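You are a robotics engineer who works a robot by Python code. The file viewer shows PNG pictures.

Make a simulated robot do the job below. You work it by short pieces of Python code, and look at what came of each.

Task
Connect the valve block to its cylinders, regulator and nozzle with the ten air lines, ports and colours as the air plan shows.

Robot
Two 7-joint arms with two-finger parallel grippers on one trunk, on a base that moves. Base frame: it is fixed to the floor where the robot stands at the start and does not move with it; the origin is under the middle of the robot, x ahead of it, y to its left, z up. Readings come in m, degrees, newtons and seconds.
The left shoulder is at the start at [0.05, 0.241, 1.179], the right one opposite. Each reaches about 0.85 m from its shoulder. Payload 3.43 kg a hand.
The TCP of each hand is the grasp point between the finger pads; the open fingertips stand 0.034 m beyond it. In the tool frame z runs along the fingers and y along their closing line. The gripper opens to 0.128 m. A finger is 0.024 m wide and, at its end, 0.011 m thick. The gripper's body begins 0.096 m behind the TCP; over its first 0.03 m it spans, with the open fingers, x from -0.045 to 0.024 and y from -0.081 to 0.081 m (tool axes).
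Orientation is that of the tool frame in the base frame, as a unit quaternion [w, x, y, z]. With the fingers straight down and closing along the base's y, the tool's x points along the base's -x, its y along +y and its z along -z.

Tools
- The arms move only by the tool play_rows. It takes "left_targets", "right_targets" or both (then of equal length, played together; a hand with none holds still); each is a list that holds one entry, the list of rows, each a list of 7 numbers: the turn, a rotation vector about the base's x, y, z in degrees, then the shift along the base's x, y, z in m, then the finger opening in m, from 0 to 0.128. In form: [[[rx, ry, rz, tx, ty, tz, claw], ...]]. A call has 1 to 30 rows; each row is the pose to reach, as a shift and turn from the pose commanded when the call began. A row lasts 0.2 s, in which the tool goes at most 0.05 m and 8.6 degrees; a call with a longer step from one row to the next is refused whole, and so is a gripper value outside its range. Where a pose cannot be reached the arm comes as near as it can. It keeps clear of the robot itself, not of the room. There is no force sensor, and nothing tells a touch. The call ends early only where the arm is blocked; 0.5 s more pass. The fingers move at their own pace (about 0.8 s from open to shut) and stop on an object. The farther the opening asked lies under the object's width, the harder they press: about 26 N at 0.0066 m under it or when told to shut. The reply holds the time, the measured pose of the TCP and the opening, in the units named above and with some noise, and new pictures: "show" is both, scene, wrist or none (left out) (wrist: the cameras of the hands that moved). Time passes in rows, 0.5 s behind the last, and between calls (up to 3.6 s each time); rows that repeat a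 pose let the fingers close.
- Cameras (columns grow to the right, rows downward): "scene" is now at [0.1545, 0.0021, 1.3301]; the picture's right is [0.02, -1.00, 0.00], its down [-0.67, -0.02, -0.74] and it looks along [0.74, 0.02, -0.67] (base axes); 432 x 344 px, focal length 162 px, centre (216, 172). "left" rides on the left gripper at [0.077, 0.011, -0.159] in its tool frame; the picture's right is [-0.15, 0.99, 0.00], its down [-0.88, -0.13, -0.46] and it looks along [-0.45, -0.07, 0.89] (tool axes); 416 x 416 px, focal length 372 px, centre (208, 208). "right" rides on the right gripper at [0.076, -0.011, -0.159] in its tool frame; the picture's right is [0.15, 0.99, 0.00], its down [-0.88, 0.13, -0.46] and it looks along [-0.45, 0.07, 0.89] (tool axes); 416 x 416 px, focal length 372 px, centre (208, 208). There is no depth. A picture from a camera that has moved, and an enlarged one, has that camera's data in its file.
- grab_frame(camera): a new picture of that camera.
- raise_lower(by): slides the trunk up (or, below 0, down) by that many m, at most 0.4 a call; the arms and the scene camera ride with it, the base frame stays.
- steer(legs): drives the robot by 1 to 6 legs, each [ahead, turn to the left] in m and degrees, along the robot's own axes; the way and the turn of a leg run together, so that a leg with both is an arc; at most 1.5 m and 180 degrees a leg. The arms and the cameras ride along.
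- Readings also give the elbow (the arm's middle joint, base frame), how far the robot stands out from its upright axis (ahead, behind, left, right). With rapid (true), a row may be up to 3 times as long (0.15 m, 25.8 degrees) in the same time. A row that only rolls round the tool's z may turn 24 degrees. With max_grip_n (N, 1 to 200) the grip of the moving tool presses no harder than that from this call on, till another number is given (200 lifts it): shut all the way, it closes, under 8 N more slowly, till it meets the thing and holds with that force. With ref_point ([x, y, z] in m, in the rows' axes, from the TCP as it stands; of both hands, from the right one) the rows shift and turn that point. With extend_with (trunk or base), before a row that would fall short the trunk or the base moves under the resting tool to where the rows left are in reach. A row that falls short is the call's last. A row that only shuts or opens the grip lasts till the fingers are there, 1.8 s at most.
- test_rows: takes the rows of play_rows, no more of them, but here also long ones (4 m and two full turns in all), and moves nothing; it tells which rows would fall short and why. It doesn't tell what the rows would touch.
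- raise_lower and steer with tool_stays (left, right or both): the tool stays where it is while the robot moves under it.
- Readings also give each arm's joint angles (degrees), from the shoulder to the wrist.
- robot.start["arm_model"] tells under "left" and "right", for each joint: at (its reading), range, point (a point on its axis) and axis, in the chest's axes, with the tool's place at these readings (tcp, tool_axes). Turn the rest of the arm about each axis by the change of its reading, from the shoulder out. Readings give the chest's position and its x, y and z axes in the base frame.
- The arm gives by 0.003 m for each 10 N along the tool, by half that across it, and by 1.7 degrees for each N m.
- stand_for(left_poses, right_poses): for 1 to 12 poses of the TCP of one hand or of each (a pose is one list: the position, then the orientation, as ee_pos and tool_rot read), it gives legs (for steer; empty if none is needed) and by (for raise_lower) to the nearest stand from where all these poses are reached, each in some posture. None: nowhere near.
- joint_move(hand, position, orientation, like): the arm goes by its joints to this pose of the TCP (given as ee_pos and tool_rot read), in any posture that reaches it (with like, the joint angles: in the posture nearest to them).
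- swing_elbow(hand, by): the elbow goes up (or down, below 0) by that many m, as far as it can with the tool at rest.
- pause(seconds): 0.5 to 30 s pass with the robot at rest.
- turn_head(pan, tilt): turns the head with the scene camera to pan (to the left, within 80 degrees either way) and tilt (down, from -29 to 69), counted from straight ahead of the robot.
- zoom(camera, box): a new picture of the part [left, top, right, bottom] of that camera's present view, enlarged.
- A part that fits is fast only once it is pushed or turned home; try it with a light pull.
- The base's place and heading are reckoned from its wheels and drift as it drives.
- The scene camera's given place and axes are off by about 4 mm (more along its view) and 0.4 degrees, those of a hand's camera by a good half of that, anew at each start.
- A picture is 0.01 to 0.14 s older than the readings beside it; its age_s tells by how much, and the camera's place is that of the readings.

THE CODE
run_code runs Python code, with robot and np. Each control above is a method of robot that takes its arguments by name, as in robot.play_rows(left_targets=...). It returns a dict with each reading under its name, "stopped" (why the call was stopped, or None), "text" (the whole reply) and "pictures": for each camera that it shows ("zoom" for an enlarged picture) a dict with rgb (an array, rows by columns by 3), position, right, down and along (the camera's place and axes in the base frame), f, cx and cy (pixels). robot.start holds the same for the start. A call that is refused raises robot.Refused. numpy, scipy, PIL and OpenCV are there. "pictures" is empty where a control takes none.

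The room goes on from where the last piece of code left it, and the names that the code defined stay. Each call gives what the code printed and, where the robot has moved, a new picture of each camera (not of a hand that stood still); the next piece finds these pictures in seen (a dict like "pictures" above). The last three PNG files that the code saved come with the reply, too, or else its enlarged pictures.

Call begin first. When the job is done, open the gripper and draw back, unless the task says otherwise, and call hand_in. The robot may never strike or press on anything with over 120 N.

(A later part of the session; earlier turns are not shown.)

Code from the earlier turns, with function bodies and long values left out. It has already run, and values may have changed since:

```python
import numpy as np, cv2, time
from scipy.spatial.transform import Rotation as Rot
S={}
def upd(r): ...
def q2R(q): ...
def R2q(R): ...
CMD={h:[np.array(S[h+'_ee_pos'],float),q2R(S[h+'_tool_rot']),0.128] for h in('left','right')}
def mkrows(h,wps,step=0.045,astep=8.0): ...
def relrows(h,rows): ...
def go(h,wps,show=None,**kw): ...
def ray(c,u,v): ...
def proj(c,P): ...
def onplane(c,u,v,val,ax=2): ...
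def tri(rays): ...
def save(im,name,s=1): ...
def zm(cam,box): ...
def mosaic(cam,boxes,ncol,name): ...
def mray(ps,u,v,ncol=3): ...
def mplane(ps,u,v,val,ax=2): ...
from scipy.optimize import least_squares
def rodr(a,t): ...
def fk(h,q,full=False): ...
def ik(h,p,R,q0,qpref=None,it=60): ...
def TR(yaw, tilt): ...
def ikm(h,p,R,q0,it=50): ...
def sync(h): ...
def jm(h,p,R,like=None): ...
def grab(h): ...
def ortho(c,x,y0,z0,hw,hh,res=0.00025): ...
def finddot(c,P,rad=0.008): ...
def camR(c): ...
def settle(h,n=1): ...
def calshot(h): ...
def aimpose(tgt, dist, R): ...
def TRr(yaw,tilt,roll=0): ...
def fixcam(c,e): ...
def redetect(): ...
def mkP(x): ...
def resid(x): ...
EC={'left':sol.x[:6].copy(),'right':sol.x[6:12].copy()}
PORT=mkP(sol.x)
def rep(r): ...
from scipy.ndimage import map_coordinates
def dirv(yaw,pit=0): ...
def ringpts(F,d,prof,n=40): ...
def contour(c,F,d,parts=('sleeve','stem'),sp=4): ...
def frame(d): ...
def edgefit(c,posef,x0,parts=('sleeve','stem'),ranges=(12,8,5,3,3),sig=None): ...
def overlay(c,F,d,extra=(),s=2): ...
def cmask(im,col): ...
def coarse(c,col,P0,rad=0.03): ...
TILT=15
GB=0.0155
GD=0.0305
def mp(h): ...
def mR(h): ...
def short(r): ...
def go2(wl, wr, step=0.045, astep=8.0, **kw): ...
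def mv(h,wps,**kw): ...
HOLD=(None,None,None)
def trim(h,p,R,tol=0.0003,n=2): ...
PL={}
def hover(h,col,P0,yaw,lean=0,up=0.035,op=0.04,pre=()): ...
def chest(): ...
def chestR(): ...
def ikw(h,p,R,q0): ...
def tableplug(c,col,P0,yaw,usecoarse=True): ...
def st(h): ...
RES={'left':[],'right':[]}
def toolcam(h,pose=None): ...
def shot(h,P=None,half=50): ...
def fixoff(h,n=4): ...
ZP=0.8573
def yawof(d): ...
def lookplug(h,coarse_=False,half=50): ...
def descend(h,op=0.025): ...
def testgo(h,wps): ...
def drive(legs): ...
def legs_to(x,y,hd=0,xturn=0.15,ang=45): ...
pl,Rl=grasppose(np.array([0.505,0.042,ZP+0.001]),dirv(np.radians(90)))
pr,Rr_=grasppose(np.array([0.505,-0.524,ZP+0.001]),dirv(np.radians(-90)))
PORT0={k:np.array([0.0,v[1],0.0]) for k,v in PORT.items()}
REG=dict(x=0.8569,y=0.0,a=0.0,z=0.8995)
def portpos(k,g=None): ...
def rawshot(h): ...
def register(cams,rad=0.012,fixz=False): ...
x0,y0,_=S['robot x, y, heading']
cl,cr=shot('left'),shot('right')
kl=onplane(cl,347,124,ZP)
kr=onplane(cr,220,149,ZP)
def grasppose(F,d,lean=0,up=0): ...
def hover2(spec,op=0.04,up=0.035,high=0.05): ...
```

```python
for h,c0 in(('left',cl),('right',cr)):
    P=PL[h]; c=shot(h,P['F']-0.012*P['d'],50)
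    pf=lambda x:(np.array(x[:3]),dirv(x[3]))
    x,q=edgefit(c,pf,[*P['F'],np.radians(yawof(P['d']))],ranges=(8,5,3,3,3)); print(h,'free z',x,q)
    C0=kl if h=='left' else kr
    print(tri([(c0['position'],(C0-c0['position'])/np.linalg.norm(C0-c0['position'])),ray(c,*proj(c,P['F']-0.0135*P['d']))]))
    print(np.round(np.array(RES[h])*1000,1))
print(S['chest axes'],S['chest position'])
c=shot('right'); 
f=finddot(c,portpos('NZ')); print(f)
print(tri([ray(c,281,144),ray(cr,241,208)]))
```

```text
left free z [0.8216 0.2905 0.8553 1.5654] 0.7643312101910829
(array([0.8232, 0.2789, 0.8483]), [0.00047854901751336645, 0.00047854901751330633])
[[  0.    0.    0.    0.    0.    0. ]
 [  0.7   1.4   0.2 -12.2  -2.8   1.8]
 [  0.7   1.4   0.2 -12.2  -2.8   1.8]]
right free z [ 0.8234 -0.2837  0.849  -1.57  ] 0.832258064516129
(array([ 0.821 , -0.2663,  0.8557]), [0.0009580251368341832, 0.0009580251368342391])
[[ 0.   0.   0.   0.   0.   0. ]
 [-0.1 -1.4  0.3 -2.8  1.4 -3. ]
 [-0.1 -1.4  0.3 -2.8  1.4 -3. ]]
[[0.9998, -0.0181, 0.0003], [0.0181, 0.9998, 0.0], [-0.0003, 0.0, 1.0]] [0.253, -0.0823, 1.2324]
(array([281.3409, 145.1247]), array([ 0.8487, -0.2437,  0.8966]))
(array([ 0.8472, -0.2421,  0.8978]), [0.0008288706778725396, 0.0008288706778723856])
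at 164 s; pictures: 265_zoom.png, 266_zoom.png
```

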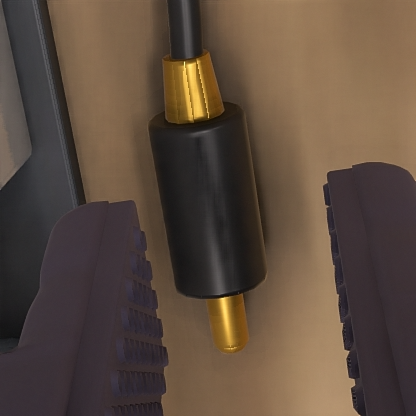

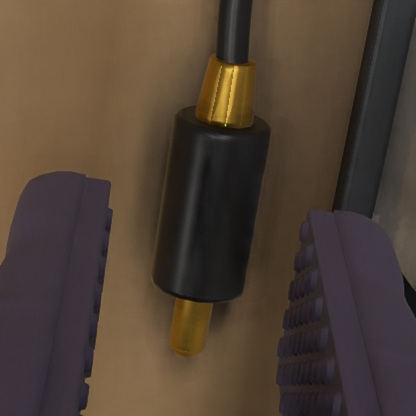

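```python
def edgefit(c,posef,x0,parts=('sleeve','stem'),ranges=(12,8,5,3,3),sig=None,keep=None):
    im=cv2.GaussianBlur(c['rgb'].astype(np.float32),(0,0),0.9); x=np.array(x0,float)
    for rg in ranges:
        F,d=posef(x); P,q,nr,w=contour(c,F,d,parts); loc=(P-F)@frame(d).T
        if keep is not None:
            m=keep(loc); P,q,nr,w,loc=P[m],q[m],nr[m],w[m],loc[m]
        ts=np.arange(-rg-1,rg+1.01,0.5); smp=q[:,None,:]+nr[:,None,:]*ts[None,:,None]-0.5
        val=np.stack([map_coordinates(im[...,k],[smp[...,1],smp[...,0]],order=1,mode='nearest') for k in range(3)],-1)
        g=np.linalg.norm(val[:,4:]-val[:,:-4],axis=2); tt=ts[2:-2]
        i=(g*np.exp(-0.5*(tt/(rg*1.2))**2)).argmax(1); gm=g[np.arange(len(i)),i]
        tg=q+nr*tt[i][:,None]; ww=np.sqrt(w*np.clip(gm/15,0,1))
        def f(y):
            F,d=posef(y); r=((proj(c,F+loc@frame(d))-tg)*nr).sum(1)*ww
            return r if sig is None else np.r_[r,(y-np.array(x0))/np.array(sig)]
        s=least_squares(f,x,loss='cauchy',f_scale=max(1.0,rg/4),x_scale=[0.001]*len(x)); x=s.x
    r=s.fun[:len(ww)]/np.maximum(ww,1e-3)
    return x,float(np.mean(np.abs(r)<2.0))
b=descend('left',0.022);a=descend('right',0.022)
go2([(None,None,0.0),HOLD],[(None,None,0.0),HOLD]); print(S['left_gripper_width'],S['right_gripper_width'])
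save(np.hstack([b,a]),'a.png')
if min(S['left_gripper_width'],S['right_gripper_width'])>0.011:
    pl,pr=CMD['left'][0].copy(),CMD['right'][0].copy()
    def w(p,dy): return [(p+[-0.01,0,0.015],None,None,0.01),(p+[-0.06,dy,0.015],None,None,0.02),(p+[-0.06,dy,0.0005],None,None,0.006),HOLD,(None,None,0.022),(p+[-0.068,dy,0.045],None,None,0.02)]
    go2(w(pl,-0.002),w(pr,0.002))
```

```text
left F in tool [-13.3  -0.   31. ] q 0.9 res [-0.7 -2.  -0.2  4.1 -1.5 -1. ]
right F in tool [-13.3  -0.2  31. ] q 0.9 res [-0.4 -0.1  0.4 -2.  -2.   1.2]
0.0136 0.0134
at 174 s; pictures: scene, right, left, a.png
```

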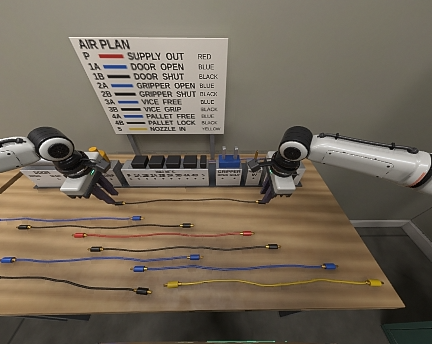

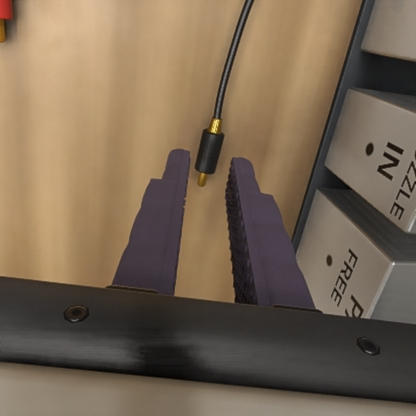

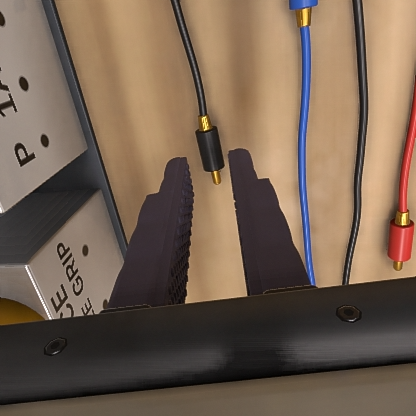

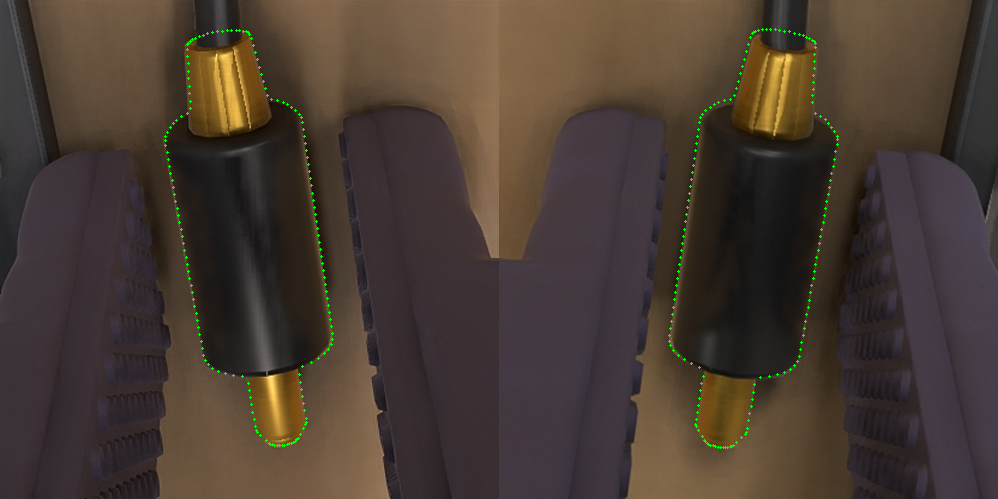

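```python
HP={}
def keepf(loc): return ~((loc[:,0]<0.0005)&(loc[:,0]>-0.0275)&(np.abs(loc[:,1])>0.0052))
def handF(h,pose=None):
    p,R=(CMD[h][:2] if pose is None else pose); return p+R.apply(HP[h]['F']),R.apply(HP[h]['d'])
def inhand(h,c=None,pitch=True,ranges=(10,6,4,3,3)):
    F0,d0=handF(h)
    if c is None: c=shot(h,F0-0.012*d0,50)
    fr=frame(d0); C0=F0-0.0155*d0
    def pf(x):
        d=d0+x[2]*fr[1]+(x[3]*fr[2] if pitch else 0); d=d/np.linalg.norm(d)
        return C0+x[0]*fr[0]+x[1]*fr[1]+0.0155*d,d
    best=None
    for s0 in(0,-0.002,0.002,-0.005):
        x,q=edgefit(c,pf,[s0,0,0,0],parts=('sleeve','stem','fer'),ranges=ranges,sig=[0.01,0.01,0.05,0.02],keep=lambda l:keepf(l)&(l[:,0]>-0.0352))
        if best is None or q>best[1]: best=(x,q)
        if q>0.8: break
    x,q=best; F,d=pf(x); p,R=CMD[h][:2]
    return dict(F=R.inv().apply(F-p),d=R.inv().apply(d),q=q,ds=x[0],dl=x[1],yaw=np.degrees(x[2]),pit=np.degrees(x[3]),c=c,im=overlay(c,F,d,s=1.0))
def pr(h,m): print(h,'in hand F',np.round(m['F']*1000,1),'d',np.round(m['d'],3),'q %.2f ds %.1f dl %.1f yaw %.1f pit %.1f'%(m['q'],m['ds']*1000,m['dl']*1000,m['yaw'],m['pit']))
def pick(hs=('left','right'),op=0.025):
    ims=[descend(h,op) for h in hs]
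    if len(hs)==2: go2([(None,None,0.0),HOLD],[(None,None,0.0),HOLD])
    else: mv(hs[0],[(None,None,0.0),HOLD])
    print('width',[S[h+'_gripper_width'] for h in hs]); ims=[]
    for h in hs:
        assert 0.012<S[h+'_gripper_width']<0.016
        p,R=CMD[h][:2]; F=R.inv().apply(PL[h]['F']-p); F[1]=0
        HP[h]=dict(F=F,d=TR(0,TILT).inv().apply([1,0,0]))
        m=inhand(h,pitch=False); pr(h,m); HP[h].update(F=m['F'],d=m['d']); ims.append(m['im'])
    return ims
def lift2(dz=0.07,inw=0.012):
    W={h:[(CMD[h][0]+[0,0,0.012],None,None,0.012),(CMD[h][0]+[0,0,dz]-inw*PL[h]['d'],None,None,0.03),HOLD] for h in CMD}
    go2(W['left'],W['right']); ims=[]
    for h in('left','right'):
        m=inhand(h); pr(h,m); ims.append(m['im'])
    return ims
sp={h:('k',PL[h]['F']-0.0135*PL[h]['d']+[-0.06,0,0],yawof(PL[h]['d']),0) for h in('left','right')}
save(hover2(sp,op=0.03,high=0.02),'a.png')
ims=pick(); ims+=lift2(); save(np.hstack(ims),'b.png')
```

```text
left [0.7615 0.2898 0.8573] 92.7 q 0.98 [89.1, 48.5, -103.3, 88.8, 78.5, -86.1, 133.3] [ 0.3 -1.4 -0.9  0.  -0.1  5.2]
right [ 0.7611 -0.2803  0.8573] -94.8 q 0.99 [82.4, 23.0, -93.3, 81.8, 76.0, -95.4, 148.4] [-0.5 -0.4  1.   1.9 -3.5  2.6]
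left F in tool [-14.6   0.4  34.4] q 0.92 res [ 0.2  0.3  0.5 -1.2  1.7  2.6]
right F in tool [-15.   -0.1  34.5] q 0.89 res [-0.1 -0.3 -0.1  2.3 -2.7 -0.9]
width [0.0137, 0.0134]
left in hand F [-14.9  -0.1  34.5] d [-0.966 -0.01   0.259] q 0.98 ds 0.3 dl -0.1 yaw 0.6 pit 0.0
right in hand F [-15.3   0.2  34.6] d [-0.966 -0.004  0.259] q 0.97 ds 0.3 dl -0.2 yaw 0.2 pit 0.0
left in hand F [-14.8  -0.1  34.2] d [-0.97  -0.007  0.243] q 1.00 ds -0.2 dl 0.0 yaw -0.2 pit -0.9
right in hand F [-15.4   0.3  34.5] d [-0.967 -0.002  0.253] q 0.98 ds 0.0 dl -0.1 yaw -0.1 pit -0.3
at 183 s; pictures: scene, right, left, a.png, b.png
```

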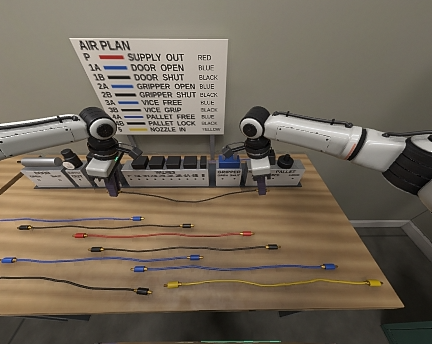

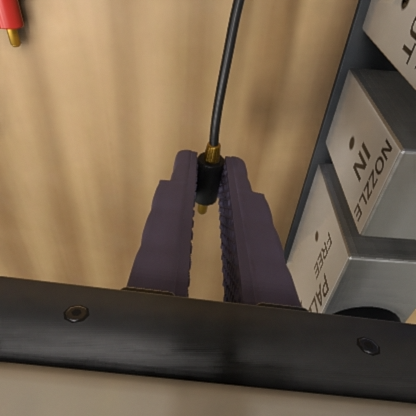

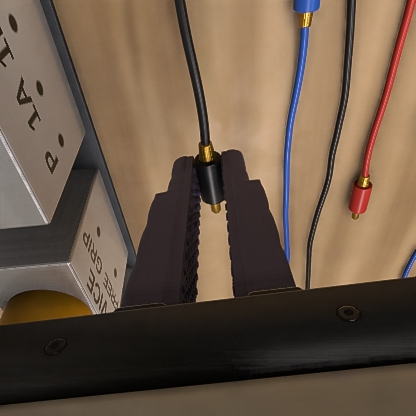

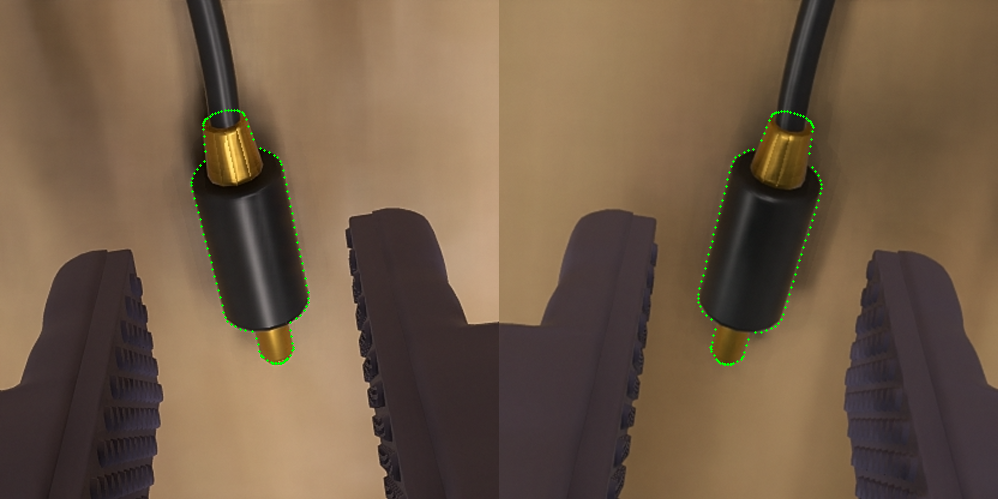

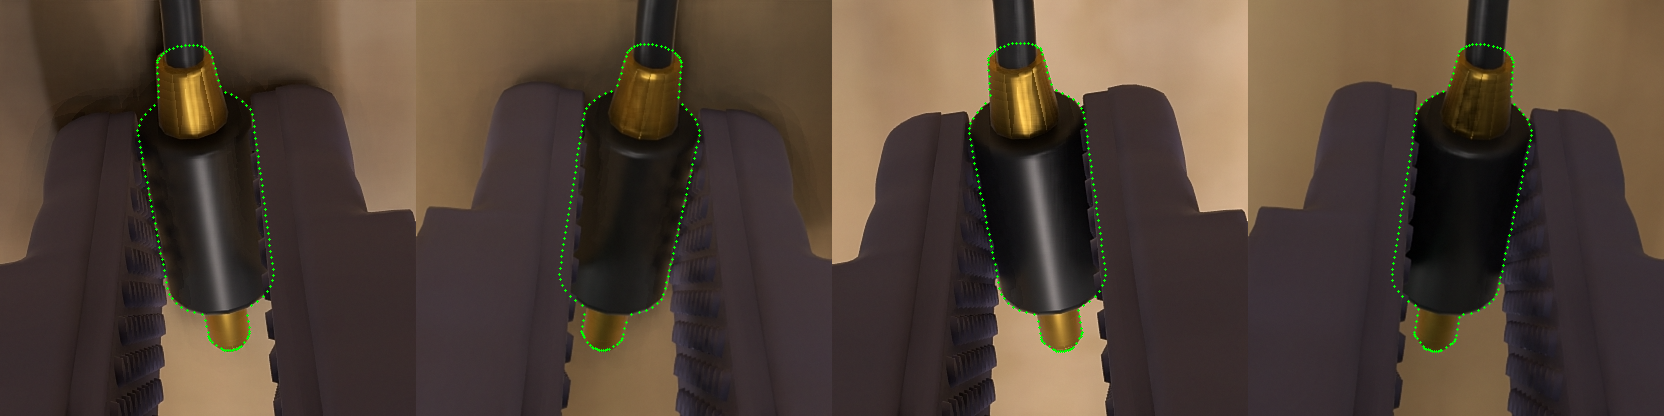

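```python
ZH=0.8997
def axisw(): return np.array([np.cos(REG['a']),np.sin(REG['a']),0])
def inspose(h,P,gap,dz=0):
    # tool pose with the stem's tip `gap` in front of port point P
    n=axisw(); R=TR(np.degrees(REG['a']),TILT); d=R.apply(HP[h]['d'])
    R=Rot.from_euler('z',np.radians(yawof(n)-yawof(d)))*R
    tip=HP[h]['F']+0.012*HP[h]['d']
    return np.array(P)-gap*n+[0,0,dz]-R.apply(tip),R
def tipw(h):
    F,d=handF(h); return F+0.012*d
TG={}
def carry(kl,kr,zup=0.13,back=0.06):
    W={}
    for h,k in(('left',kl),('right',kr)):
        TG[h]=dict(k=k,P=portpos(k)); TG[h]['P'][2]=ZH
    pl,Rl=inspose('left',TG['left']['P'],back,zup); pr_,Rr_=inspose('right',TG['right']['P'],back,zup)
    a,b=CMD['left'][0],CMD['right'][0]; mid=(a+b)/2; mid[2]=pl[2]; mid[0]=min(mid[0],pl[0]); half=max(0.2,(pl[1]-pr_[1])/2)
    go2([(mid+[0,half+0.02,0],TR(60,TILT),None),(mid+[0,half,0],TR(0,TILT),None),(pl,Rl,None)],[(mid-[0,half+0.02,0],TR(-60,TILT),None),(mid-[0,half,0],TR(0,TILT),None),(pr_,Rr_,None)],step=0.03)
def stage(gap=0.02):
    W={}
    for h in('left','right'):
        p,R=inspose(h,TG[h]['P'],gap+0.015,0.01); p2,_=inspose(h,TG[h]['P'],gap); W[h]=[(p,R,None,0.025),(p2,R,None,0.01),HOLD]
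    go2(W['left'],W['right'])
def lookport(h,half=45,rad=0.008):
    T=TG[h]; F,d=handF(h); c=shot(h,F-0.003*d,60)
    m=inhand(h,c); f=finddot(c,T['P'],rad)
    if f is None: print(h,'no dot')
    else:
        P=onplane(c,*f[0],ZH); print(h,T['k'],'port moved',np.round((P-T['P'])*1000,1)); T['P']=P
    e=T['P']-tipw(h)
    print(h,'port-tip',np.round(e*1000,1),'res',np.round(RES[h][-1]*1000,1),'q %.2f ds %.1f dl %.1f yaw %.1f pit %.1f'%(m['q'],m['ds']*1000,m['dl']*1000,m['yaw'],m['pit']),S[h+'_joint angles'])
    T['m']=m
    return overlay(c,*handF(h),extra=[T['P']],s=1.5)
carry('4B','PL'); stage()
for h in('left','right'): RES[h]=[]
save(np.hstack([lookport('left'),lookport('right')]),'a.png')
```

```text
left 4B port moved [ 0.1 -1.   0. ]
left port-tip [20.1 -1.   0. ] res [-0.2  0.8 -0.6 -1.8  2.7 -6.2] q 1.00 ds -0.2 dl 0.1 yaw -0.7 pit -0.4 [89.4, 22.7, -102.0, 89.2, 75.2, -72.5, 71.6]
right no dot
right port-tip [20. -0.  0.] res [ 0.1 -0.  -0.3 -2.6  0.5 -3.3] q 0.98 ds -0.0 dl -0.0 yaw 0.0 pit -0.1 [83.0, 54.9, -93.3, 93.8, 75.4, -69.8, 40.7]
at 189 s; pictures: scene, right, left, a.png
```

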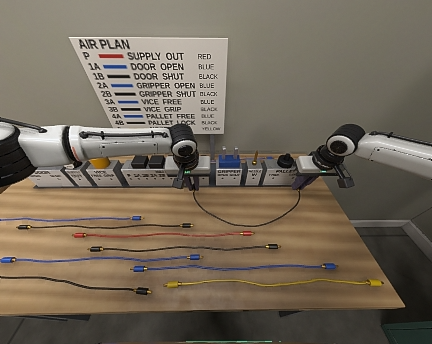

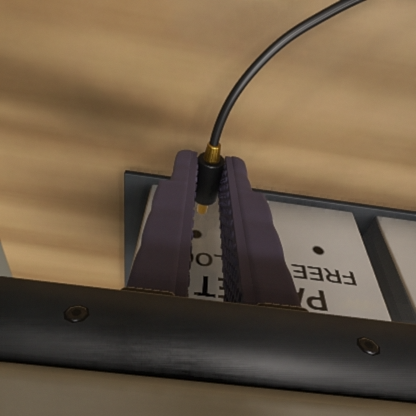

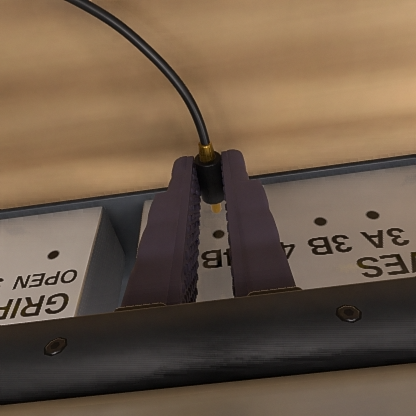

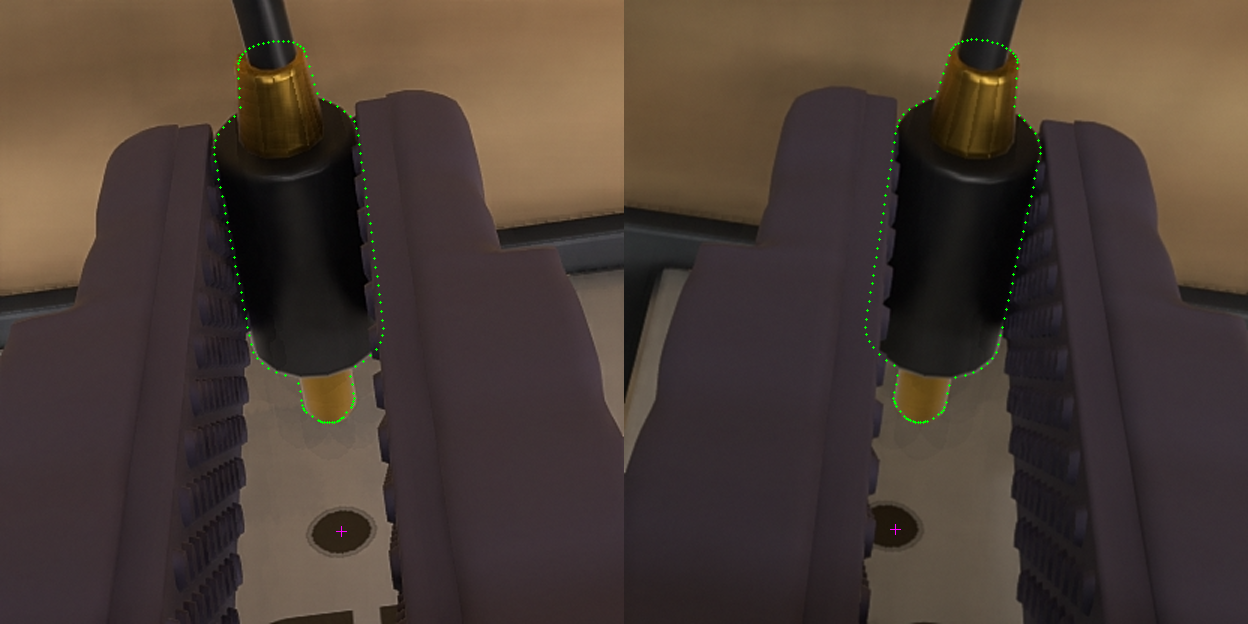

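```python
def rimfit(c,P,rad=0.006,r0=0.0035):
    res=0.0001; hw=rad+0.007
    im,ys,zs=ortho(c,P[0],P[1],P[2],hw,hw,res); g=cv2.GaussianBlur(im.astype(np.float32).mean(2),(0,0),1.5)
    bg=np.percentile(g,92); th=np.linspace(0,2*np.pi,48,endpoint=False); U=np.stack([np.cos(th),np.sin(th)],1)
    n=len(ys)//2; off=np.arange(-rad/res,rad/res+1,2); CX,CY=np.meshgrid(n+off,n+off)
    def smp(r): return map_coordinates(g,[CY[...,None]+U[:,1]*r/res,CX[...,None]+U[:,0]*r/res],order=1)
    a,b,a2=smp(r0-0.0005),smp(r0+0.0009),smp(r0*0.45)
    sc=np.clip((b-np.maximum(a,a2))/(0.4*bg),0,1).mean(2)
    i=np.unravel_index(sc.argmax(),sc.shape); cen=np.array([CX[i],CY[i]],float)
    rr=np.arange(r0-0.0009,r0+0.0009,0.00005)/res
    for it in range(2):
        pts=cen+U[:,None,:]*rr[None,:,None]; v=map_coordinates(g,[pts[...,1],pts[...,0]],order=1)
        lo,hi=v[:,:3].mean(1),v[:,-3:].mean(1); ok=(hi-lo>0.3*bg)&(lo<0.5*bg)
        if ok.sum()<14: return None
        lev=(lo+0.4*(hi-lo))[:,None]; k=(v>lev).argmax(1); E=pts[np.arange(48),k][ok]
        s=least_squares(lambda x:np.r_[np.linalg.norm(E-x[:2],axis=1)-x[2],(x[2]-r0/res)*1.0],[*cen,r0/res],loss='cauchy',f_scale=1.0); cen=s.x[:2]
    Q=np.array([P[0],ys[0]-cen[0]*res,zs[0]-cen[1]*res])
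    return proj(c,Q),Q,s.x[2]*res,int((np.abs(s.fun[:-1])<1.5).sum())
def lookport(h,rad=0.006,upd_=True):
    T=TG[h]; F,d=handF(h); c=shot(h,F-0.003*d,60)
    m=inhand(h,c); f=rimfit(c,T['P'],rad) if upd_ else None; s=''
    if f is None: s='no dot' if upd_ else ''
    else:
        P=onplane(c,*f[0],ZH); s='moved %s r %.2f n %d'%(np.round((P-T['P'])*1000,1)[:2],f[2]*1000,f[3]); T['P']=P
    T['ok']=f is not None and f[3]>=18
    e=T['P']-tipw(h)
    print(h,T['k'],s,'| port-tip',np.round(e*1000,1),'res',np.round(RES[h][-1]*1000,1),'| q %.2f ds %.1f dl %.1f yaw %.1f pit %.1f'%(m['q'],m['ds']*1000,m['dl']*1000,m['yaw'],m['pit']))
    T['m']=m;T['c']=c
    return overlay(c,*handF(h),extra=[T['P']],s=1.2)
def togap(hs,gap,step=0.006,dz=0):
    W={h:[(*inspose(h,TG[h]['P'],gap,dz),None,step),HOLD] for h in hs}
    if len(hs)==2: go2(W['left'],W['right'])
    else: mv(hs[0],W[hs[0]])
B=('left','right')
for h in B: lookport(h)
for gap in (0.017,0.014,0.011):
    togap(B,gap); ims=[lookport(h) for h in B]
for h in B: print(np.mean(RES[h],0)*1000)
save(np.hstack(ims),'a.png')
```

```text
left 4B moved [0. 0.] r 3.56 n 48 | port-tip [20.1 -1.   0. ] res [-0.2  0.8 -0.6 -1.8  2.7 -6.2] | q 1.00 ds -0.2 dl 0.1 yaw -0.7 pit -0.4
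right PL moved [-0.5 -0.8] r 3.53 n 33 | port-tip [19.5 -0.9  0. ] res [ 0.1 -0.  -0.3 -2.6  0.5 -3.3] | q 1.00 ds -0.0 dl -0.0 yaw 0.0 pit -0.1
left 4B moved [-0.7 -0.3] r 3.56 n 48 | port-tip [16.3 -0.3  0. ] res [ 0.9  0.9 -0.2 -2.4  2.5 -6.7] | q 1.00 ds -0.2 dl 0.1 yaw -0.7 pit -0.4
right PL moved [ 0.1 -0.7] r 3.49 n 35 | port-tip [17.1 -0.7  0. ] res [-0.3  1.2 -0.9 -3.6 -0.7 -2.8] | q 0.98 ds 0.0 dl -0.0 yaw -0.0 pit -0.1
left 4B moved [-0.2 -0.4] r 3.54 n 47 | port-tip [13.8 -0.4  0. ] res [ 1.6  1.9  1.4 -0.7  1.9 -5.3] | q 1.00 ds -0.2 dl 0.1 yaw -0.7 pit -0.3
right PL moved [-0.1  0.5] r 3.52 n 43 | port-tip [13.9  0.5  0. ] res [ 1.1  0.9 -1.  -4.7  2.4 -4.3] | q 0.95 ds 0.1 dl -0.0 yaw 0.0 pit -0.2
left 4B moved [-0.1  0.8] r 3.54 n 47 | port-tip [10.9  0.8  0. ] res [ 0.3  1.3  0.1 -0.9  1.8 -5.6] | q 1.00 ds -0.2 dl 0.1 yaw -0.8 pit -0.4
right PL moved [-0.1 -0. ] r 3.50 n 41 | port-tip [10.9 -0.   0. ] res [ 1.   0.3 -0.6 -1.8  0.2 -2.3] | q 0.95 ds 0.1 dl -0.0 yaw -0.0 pit -0.1
[ 0.4586  1.0996  0.0523 -1.5175  2.3318 -6.0029]
[ 0.398   0.4979 -0.6077 -3.0846  0.5604 -3.2047]
at 191 s; pictures: scene, right, left, a.png
```

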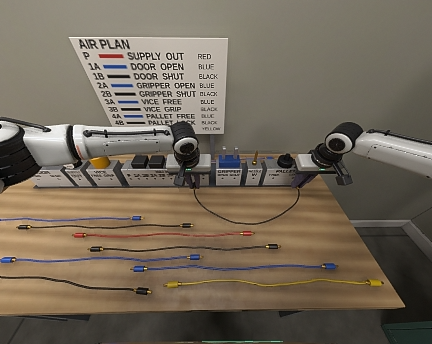

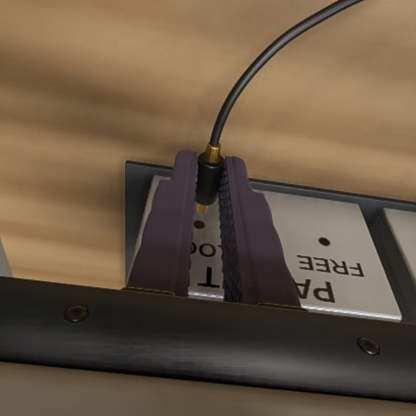

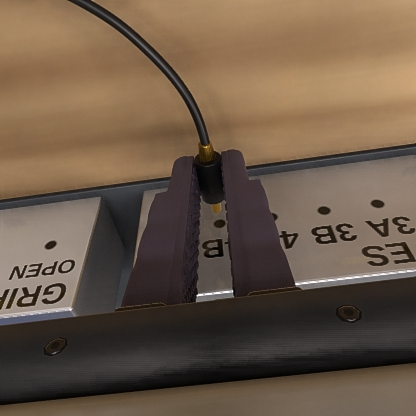

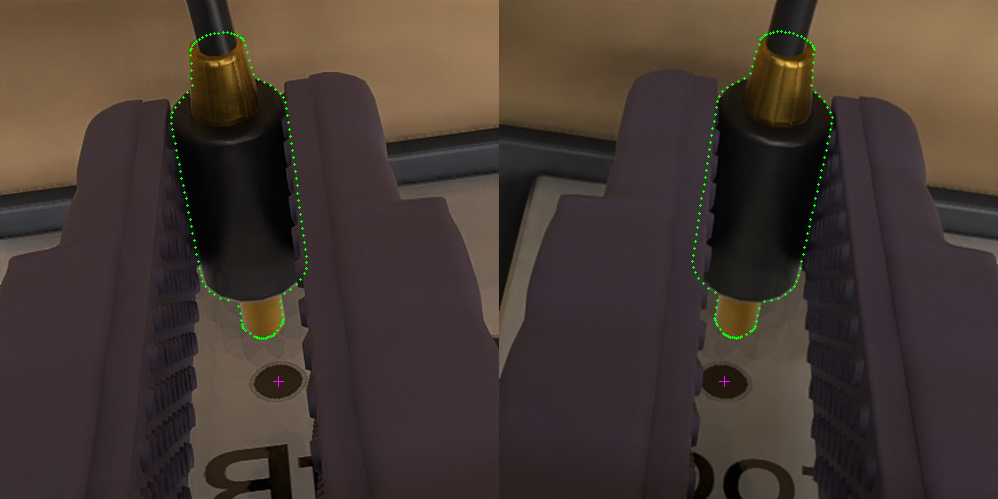

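```python
FM={}
for h,pg in {'left':[(174,157),(243,148),(263,182),(298,288),(416,275),(416,416),(0,416),(0,322),(117,308),(155,192)],'right':[(176,150),(245,157),(266,195),(302,304),(416,320),(416,416),(0,416),(0,277),(124,288),(160,180)]}.items():
    m=np.zeros((416,416),np.uint8); cv2.fillPoly(m,[np.array(pg)],1); m=cv2.dilate(m,np.ones((25,25),np.uint8)); m[:6]=1;m[:,:6]=1;m[:,-6:]=1; FM[h]=1-m
def faceimg(h,c,P):
    res=0.0004; im,ys,zs=ortho(c,P[0],P[1],0.921,0.12,0.026,res)
    g=np.log(im.astype(np.float32).mean(2)+10); g=cv2.GaussianBlur(g,(0,0),1.2)-cv2.GaussianBlur(g,(0,0),5)
    c2=dict(c); c2['rgb']=FM[h]; m=ortho(c2,P[0],P[1],0.921,0.12,0.026,res)[0]>0
    m&=((zs>0.905)&(zs<0.939))[:,None]
    return g*m,m.astype(np.float32)
def setref(h):
    T=TG[h]; T['Pref']=T['P'].copy(); c=shot(h); T['ref']=faceimg(h,c,T['Pref'])
def lag(h):
    # actual minus commanded hand position since the reference (x along the axis, y sideways), from the labels
    T=TG[h]; c=shot(h); g,m=faceimg(h,c,T['Pref']); g0,m0=T['ref']; n=22
    pad=lambda a:cv2.copyMakeBorder(a,n,n,n,n,cv2.BORDER_CONSTANT,value=0); cc=lambda a,b:cv2.matchTemplate(pad(a),b,cv2.TM_CCORR)
    sc=cc(g,g0)/np.sqrt(cc(g*g,m0)*cc(m,g0*g0)+1e-9); i,j=np.unravel_index(sc[1:-1,1:-1].argmax(),(2*n-1,2*n-1)); i+=1;j+=1
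    sub=lambda a,b,c_:0.5*(a-c_)/(a-2*b+c_)
    di=i-n+sub(sc[i-1,j],sc[i,j],sc[i+1,j]); dj=j-n+sub(sc[i,j-1],sc[i,j],sc[i,j+1])
    A=np.array([T['Pref'][0],T['Pref'][1],0.92]); Q=A+np.array([0,-dj,-di])*0.0004
    X=onplane(c,*proj(c,Q),0.92)
    return -(X-A)[:2],sc[i,j]
def probe(h,gap,step=0.003,dz=0):
    togap([h],gap,step,dz); l,q=lag(h); F,d=handF(h); c=shot(h,F-0.003*d,60); m=inhand(h,c)
    print(h,'gap %.1f lag'%(gap*1000),np.round(l*1000,1),'q %.2f'%q,'res',np.round(RES[h][-1]*1000,1),'| q %.2f ds %.1f dl %.1f yaw %.1f pit %.1f'%(m['q'],m['ds']*1000,m['dl']*1000,m['yaw'],m['pit']))
    return l,m,overlay(c,F,d,extra=[TG[h]['P']],s=1)
h='left'; setref(h); TG[h]['P'][1]-=0.0003; ims=[]
for gap in(0.006,0.001,-0.002,-0.005):
    l,m,im=probe(h,gap); ims.append(im)
save(np.hstack(ims),'a.png')
```

```text
left gap 6.0 lag [-0.2 -0.1] q 0.97 res [ 0.9  0.4 -0.7 -0.2  2.3 -3.8] | q 1.00 ds -0.2 dl 0.0 yaw -0.8 pit -0.5
left gap 1.0 lag [-0.5 -0.4] q 0.97 res [ 0.5  0.5  0.9 -1.5  1.4 -5. ] | q 0.95 ds -0.1 dl 0.1 yaw -0.8 pit -0.7
left gap -2.0 lag [-0.5  0.6] q 0.96 res [ 0.7  0.3  0.3 -3.   2.8 -4.2] | q 1.00 ds -0.2 dl 0.1 yaw -0.7 pit -0.6
left gap -5.0 lag [-2.1 -0.2] q 0.65 res [ 0.   0.8 -0.1 -1.7  6.  -6.6] | q 0.98 ds -0.2 dl 0.1 yaw -0.6 pit 2.3
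at 193 s; pictures: scene, left, a.png
```

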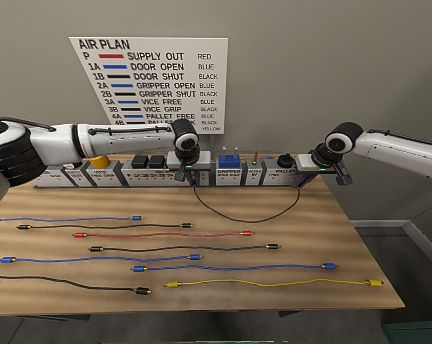

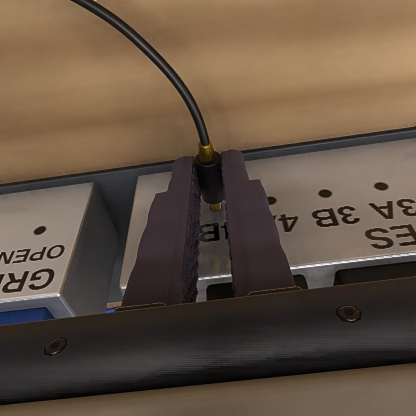

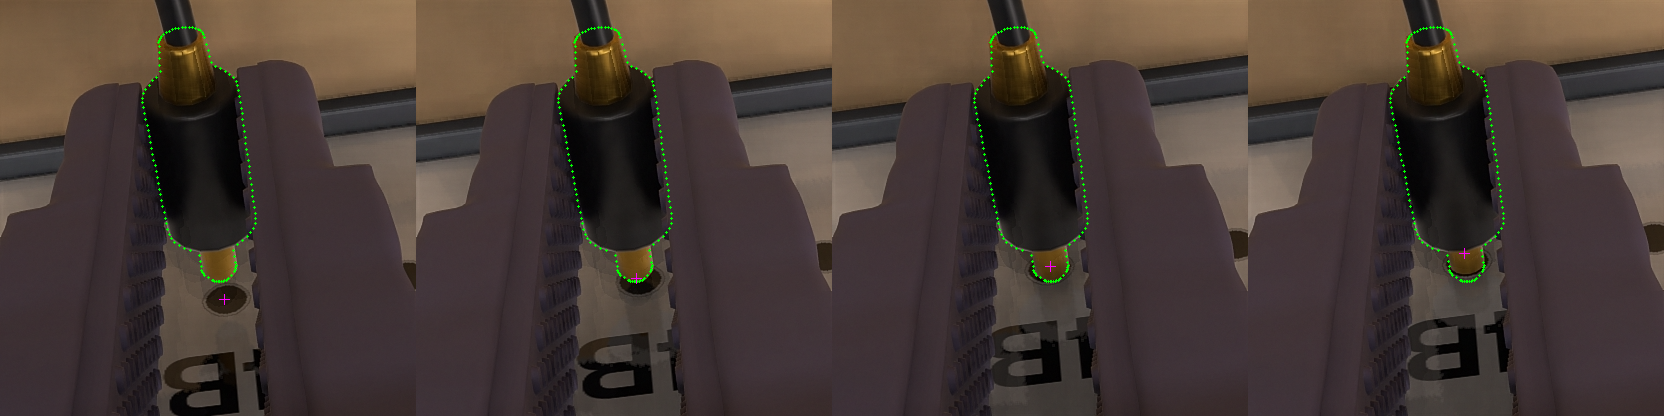

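```python
ims=[shot(h,tipw(h)-0.005*axisw(),35)['rgb']]
for gap in(-0.007,-0.009,-0.011):
    l,m,im=probe(h,gap); ims.append(shot(h,tipw(h)-0.005*axisw(),35)['rgb'])
    if l[0]<-0.005: break
save(np.hstack(ims),'a.png')
```

```text
left gap -7.0 lag [-2.8  1.4] q 0.51 res [-0.3  0.4  0.2 -2.   8.3 -6.2] | q 0.91 ds 0.3 dl 0.1 yaw -0.3 pit 6.1
left gap -9.0 lag [-2.8  1.4] q 0.52 res [-1.4  1.1  0.3 -3.8  7.5 -6.7] | q 0.89 ds 2.0 dl 0.4 yaw -0.7 pit 14.3
left gap -11.0 lag [-4.  2.] q 0.57 res [-0.6  0.2  1.  -1.6  9.6 -6.1] | q 0.83 ds -0.2 dl 0.0 yaw -0.6 pit 3.0
at 195 s; pictures: scene, left, a.png
```

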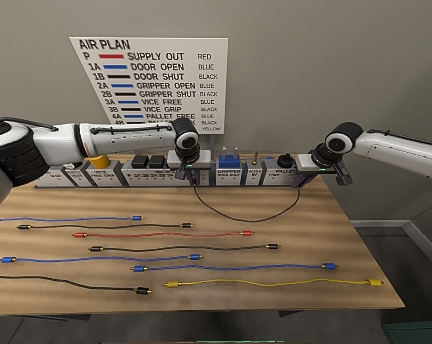

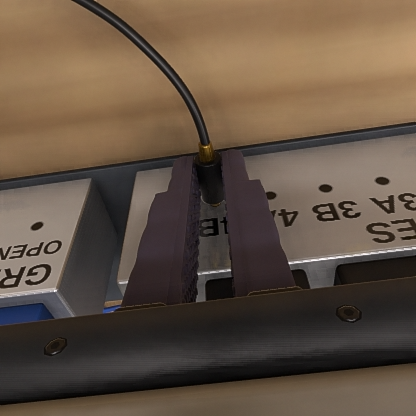

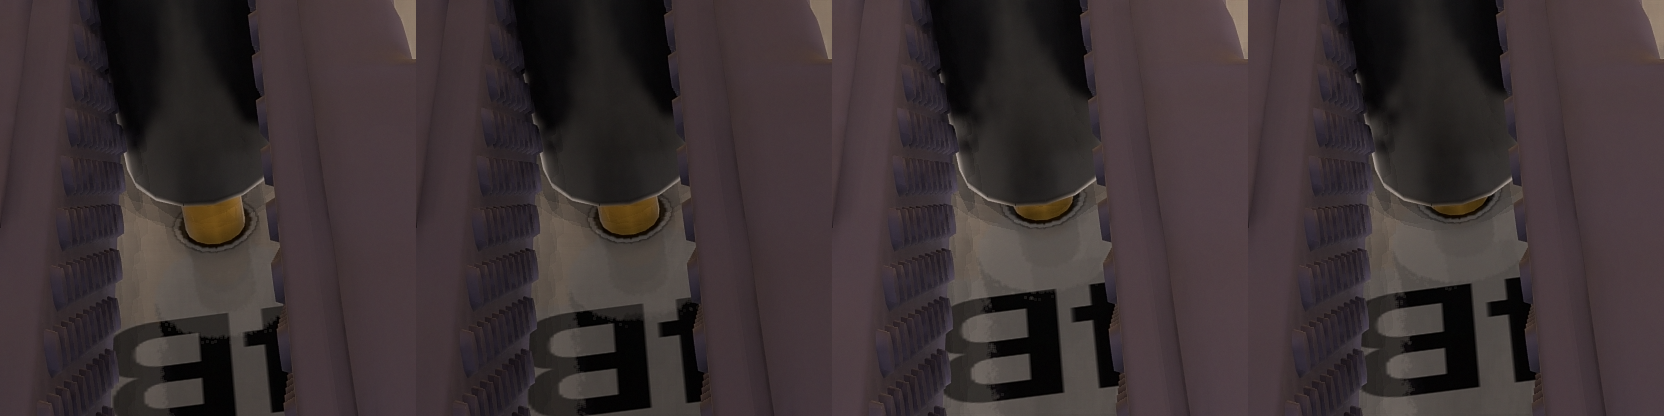

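```python
def inhand2(h,c=None):
    # sleeve and ferrule only (the stem is hidden in the port)
    F0,d0=handF(h)
    if c is None: c=shot(h,F0-0.012*d0,50)
    fr=frame(d0); C0=F0-0.0155*d0
    def pf(x):
        d=d0+x[2]*fr[1]; d=d/np.linalg.norm(d); return C0+x[0]*fr[0]+x[1]*fr[1]+0.0155*d,d
    best=None
    for s0 in(0,-0.002,-0.004,0.002):
        x,q=edgefit(c,pf,[s0,0,0],parts=('sleeve','fer'),ranges=(8,5,3,3),sig=[0.01,0.01,0.05],keep=lambda l:keepf(l)&(l[:,0]>-0.0352))
        if best is None or q>best[1]: best=(x,q)
        if q>0.8: break
    x,q=best; return dict(q=q,ds=x[0],dl=x[1],yaw=np.degrees(x[2]),pit=0)
def probe(h,gap,step=0.003,dz=0):
    togap([h],gap,step,dz); l,q=lag(h); F,d=handF(h); c=shot(h,F-0.003*d,60); m=inhand2(h,c)
    print(h,'gap %.1f lag'%(gap*1000),np.round(l*1000,1),'q %.2f'%q,'res',np.round(RES[h][-1]*1000,1),'| q %.2f ds %.1f dl %.1f'%(m['q'],m['ds']*1000,m['dl']*1000),'depth %.1f'%((-gap+l[0]+m['ds'])*1000),S['chest position'],S['chest axes'][0])
    return l,m,c['rgb']
ims=[]
for gap in(-0.013,-0.015,-0.017,-0.019):
    l,m,im=probe(h,gap); ims.append(shot(h,tipw(h)-0.005*axisw(),35)['rgb'])
    if l[0]<-0.008: break
save(np.hstack(ims),'a.png')
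```

```text
left gap -13.0 lag [-5.3  2.6] q 0.51 res [-3.4  1.3  1.1 -3.3 13.5 -6.8] | q 1.00 ds -0.5 dl 0.0 depth 7.3 [0.2529, -0.0815, 1.229] [0.9998, -0.0181, 0.001]
left gap -15.0 lag [-6.2  3.6] q 0.51 res [-4.2  0.1  1.6 -1.4 17.  -9. ] | q 1.00 ds -0.5 dl 0.0 depth 8.3 [0.253, -0.0813, 1.2287] [0.9998, -0.018, 0.0014]
left gap -17.0 lag [-4.6  2.4] q 0.54 res [-2.4  0.9  1.8  1.3 14.9 -6.6] | q 0.96 ds -0.5 dl 0.1 depth 11.9 [0.2524, -0.0809, 1.2293] [0.9998, -0.018, 0.0009]
left gap -19.0 lag [-6.2  3.6] q 0.52 res [-3.5  0.8  0.1 -0.7 14.3 -8.3] | q 1.00 ds -0.5 dl 0.1 depth 12.4 [0.252, -0.0809, 1.2293] [0.9998, -0.0181, 0.0012]
at 197 s; pictures: scene, left, a.png
```

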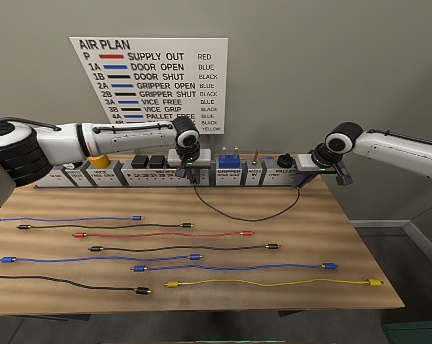

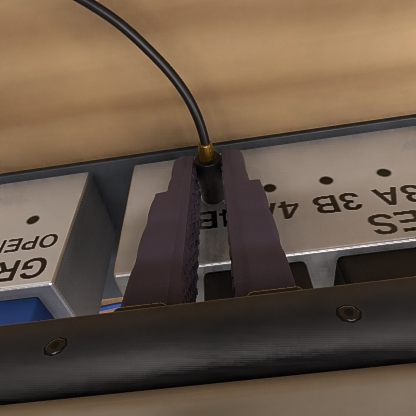

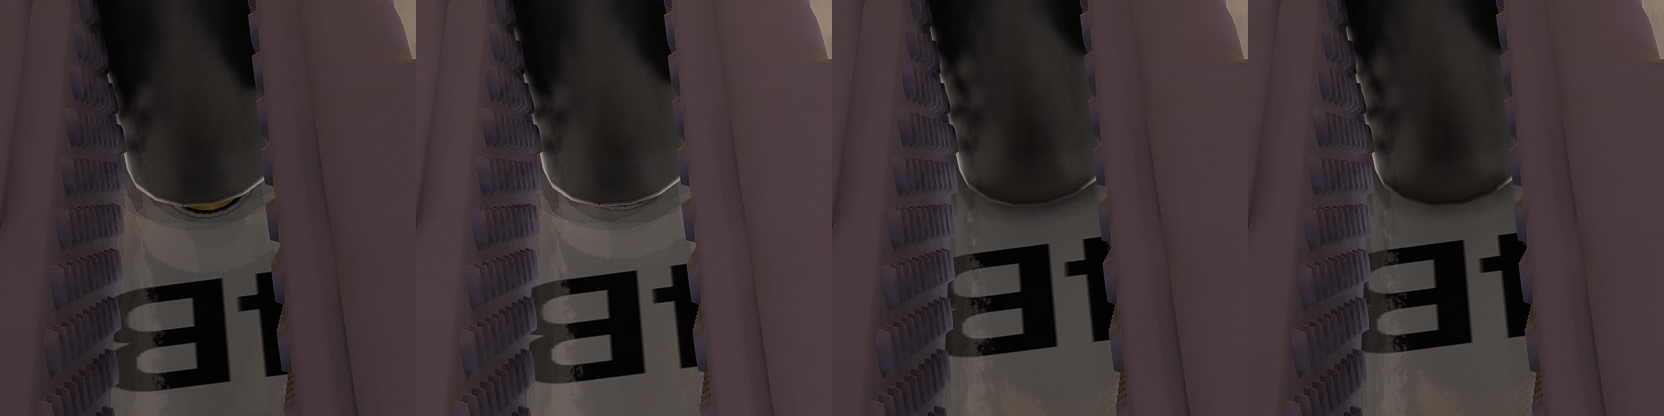

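```python
ims=[]
for gap in(-0.0125,-0.010,-0.008,-0.012):
    l,m,im=probe(h,gap); ims.append(shot(h,tipw(h)-0.005*axisw(),35)['rgb'])
save(np.hstack(ims),'a.png')
```

```text
left gap -12.5 lag [-0.2  0.2] q 0.94 res [ 1.4  0.6  0.1 -2.8  2.8 -5.5] | q 1.00 ds -0.4 dl 0.2 depth 11.8 [0.255, -0.0817, 1.2288] [0.9998, -0.0182, -0.0001]
left gap -10.0 lag [ 2.1 -1.5] q 0.49 res [ 3.5  1.  -0.6 -3.9 -5.2 -7.5] | q 0.96 ds -0.4 dl 0.1 depth 11.6 [0.2554, -0.0802, 1.2275] [0.9998, -0.0182, -0.0007]
left gap -8.0 lag [ 3.9 -2.2] q 0.51 res [ 4.4  0.8 -2.3 -1.3 -8.1 -6.6] | q 1.00 ds -0.5 dl 0.1 depth 11.5 [0.2556, -0.0803, 1.2275] [0.9998, -0.0182, -0.0009]
left gap -12.0 lag [0.1 0.2] q 0.90 res [ 1.4  0.2 -0.9 -1.6 -1.4 -3.6] | q 0.96 ds -0.4 dl 0.1 depth 11.7 [0.254, -0.0813, 1.2288] [0.9998, -0.018, -0.0002]
at 200 s; pictures: scene, a.png
```

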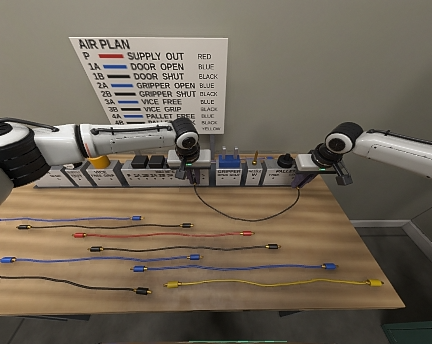

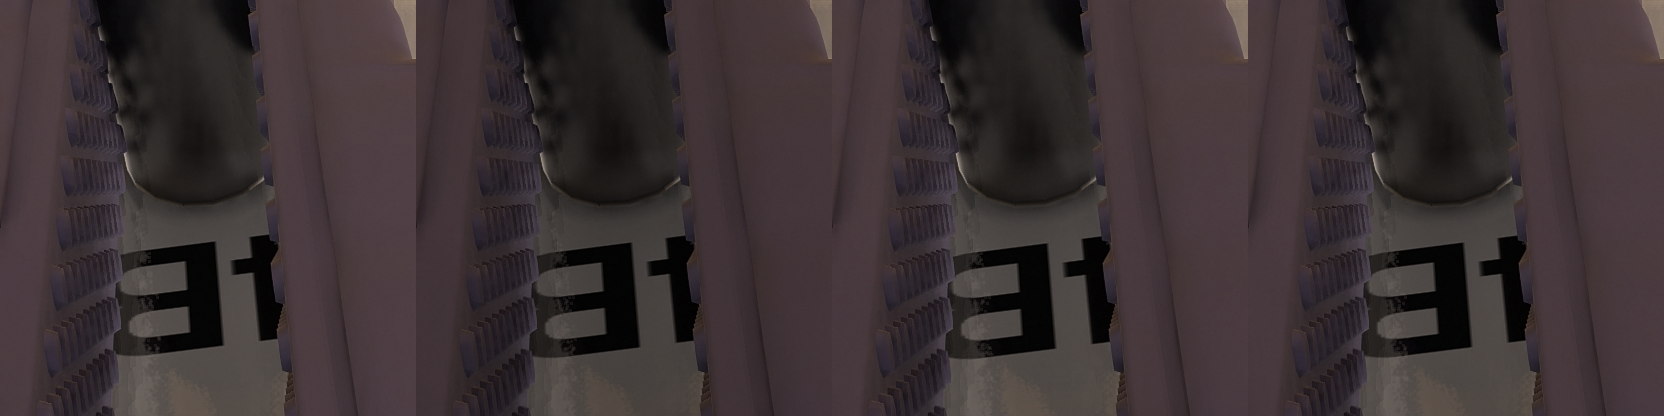

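```python
def release(h,op=0.020):
    p,R=CMD[h][:2]; n=axisw()
    mv(h,[(None,None,op),HOLD,(p+[0,0,0.02]-0.004*n,None,None,0.01),(p+[0,0,0.07]-0.03*n,None,None,0.03)])
def depth(gap,l,m): return -gap+l[0]+m['ds']
def align(h):
    Ps=[]
    lookport(h)
    for gap in(0.015,0.011):
        togap([h],gap); im=lookport(h)
        if TG[h]['ok']: Ps.append(TG[h]['P'].copy())
    assert Ps,'port not seen'
    m=TG[h]['m']; assert m['q']>0.7 and abs(m['pit'])<3 and abs(m['ds'])<0.001 and abs(m['dl'])<0.0007,'plug moved in the fingers'
    setref(h); TG[h]['P']=0.6*Ps[-1]+0.4*Ps[0]
    return im
def push(h,dz=0):
    ims=[]
    togap([h],0.002,0.004,dz)
    l,m,im=probe(h,-0.005,0.003,dz); ims.append(im)
    if depth(-0.005,l,m)<0.0017:
        print('NOT ENTERING'); togap([h],0.011); return False,ims
    for gap in(-0.012,-0.016,-0.018,-0.020,-0.022):
        l,m,im=probe(h,gap,0.003,dz)
        if depth(gap,l,m)>0.0112 and gap<=-0.018: break
        if l[0]<-0.009: break
    ims.append(im); home=-0.012+m['ds']+0.0004
    togap([h],home,0.004,dz)
    l,m,im=probe(h,home+0.003,0.003,dz); ok=depth(home+0.003,l,m)>0.0108; ims.append(im)
    togap([h],home,0.004,dz)
    print(h,TG[h]['k'],'HOME' if ok else 'NOT HOME'); return ok,ims
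release('left')
im=align('right'); ok,ims=push('right')
save(np.hstack([cv2.resize(im,(416,416))]+ims),'a.png')
```

```text
right PL moved [-0.4  0.1] r 3.49 n 43 | port-tip [10.5  0.1  0. ] res [ 0.8  1.1  1.  -4.   0.6 -4.5] | q 0.96 ds 0.0 dl -0.0 yaw -0.1 pit -0.0
right PL moved [-0.4  0.1] r 3.51 n 44 | port-tip [14.6  0.1  0. ] res [ 0.4  0.5 -0.1 -2.4  0.5 -4.6] | q 0.98 ds 0.0 dl -0.0 yaw -0.2 pit -0.1
right PL moved [ 0.5 -0.5] r 3.49 n 37 | port-tip [11.5 -0.6  0. ] res [ 0.1  1.1 -0.2 -1.5 -0.4 -3.3] | q 0.93 ds 0.1 dl -0.0 yaw -0.2 pit -0.1
right gap -5.0 lag [-1.3  0.2] q 0.97 res [ 0.5  0.5 -0.5 -3.7  3.8 -3.6] | q 1.00 ds -0.3 dl -0.0 depth 3.4 [0.2541, -0.0828, 1.2324] [0.9998, -0.0182, 0.0004]
right gap -12.0 lag [-4.4  2.3] q 0.84 res [-1.9  1.   1.2 -3.8 10.8 -4.3] | q 1.00 ds -0.4 dl -0.1 depth 7.2 [0.252, -0.0819, 1.2331] [0.9998, -0.0182, 0.001]
right gap -16.0 lag [-4.9  2.6] q 0.81 res [-3.1  0.7  0.7 -3.2 13.  -1. ] | q 0.88 ds -0.4 dl -0.1 depth 10.8 [0.2522, -0.082, 1.2331] [0.9998, -0.0181, 0.0009]
right gap -18.0 lag [-5.4  3. ] q 0.79 res [-3.2  1.2  0.9 -4.4 14.7 -0.9] | q 0.92 ds -0.3 dl -0.2 depth 12.2 [0.252, -0.0819, 1.2331] [0.9998, -0.0181, 0.0011]
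right gap -8.9 lag [ 3.2 -2.5] q 0.89 res [ 4.1  0.9 -1.1 -3.2 -5.  -2.7] | q 0.92 ds -0.4 dl -0.2 depth 11.8 [0.2546, -0.0807, 1.234] [0.9998, -0.0178, -0.0008]
right PL HOME
at 209 s; pictures: scene, right, left, a.png
```

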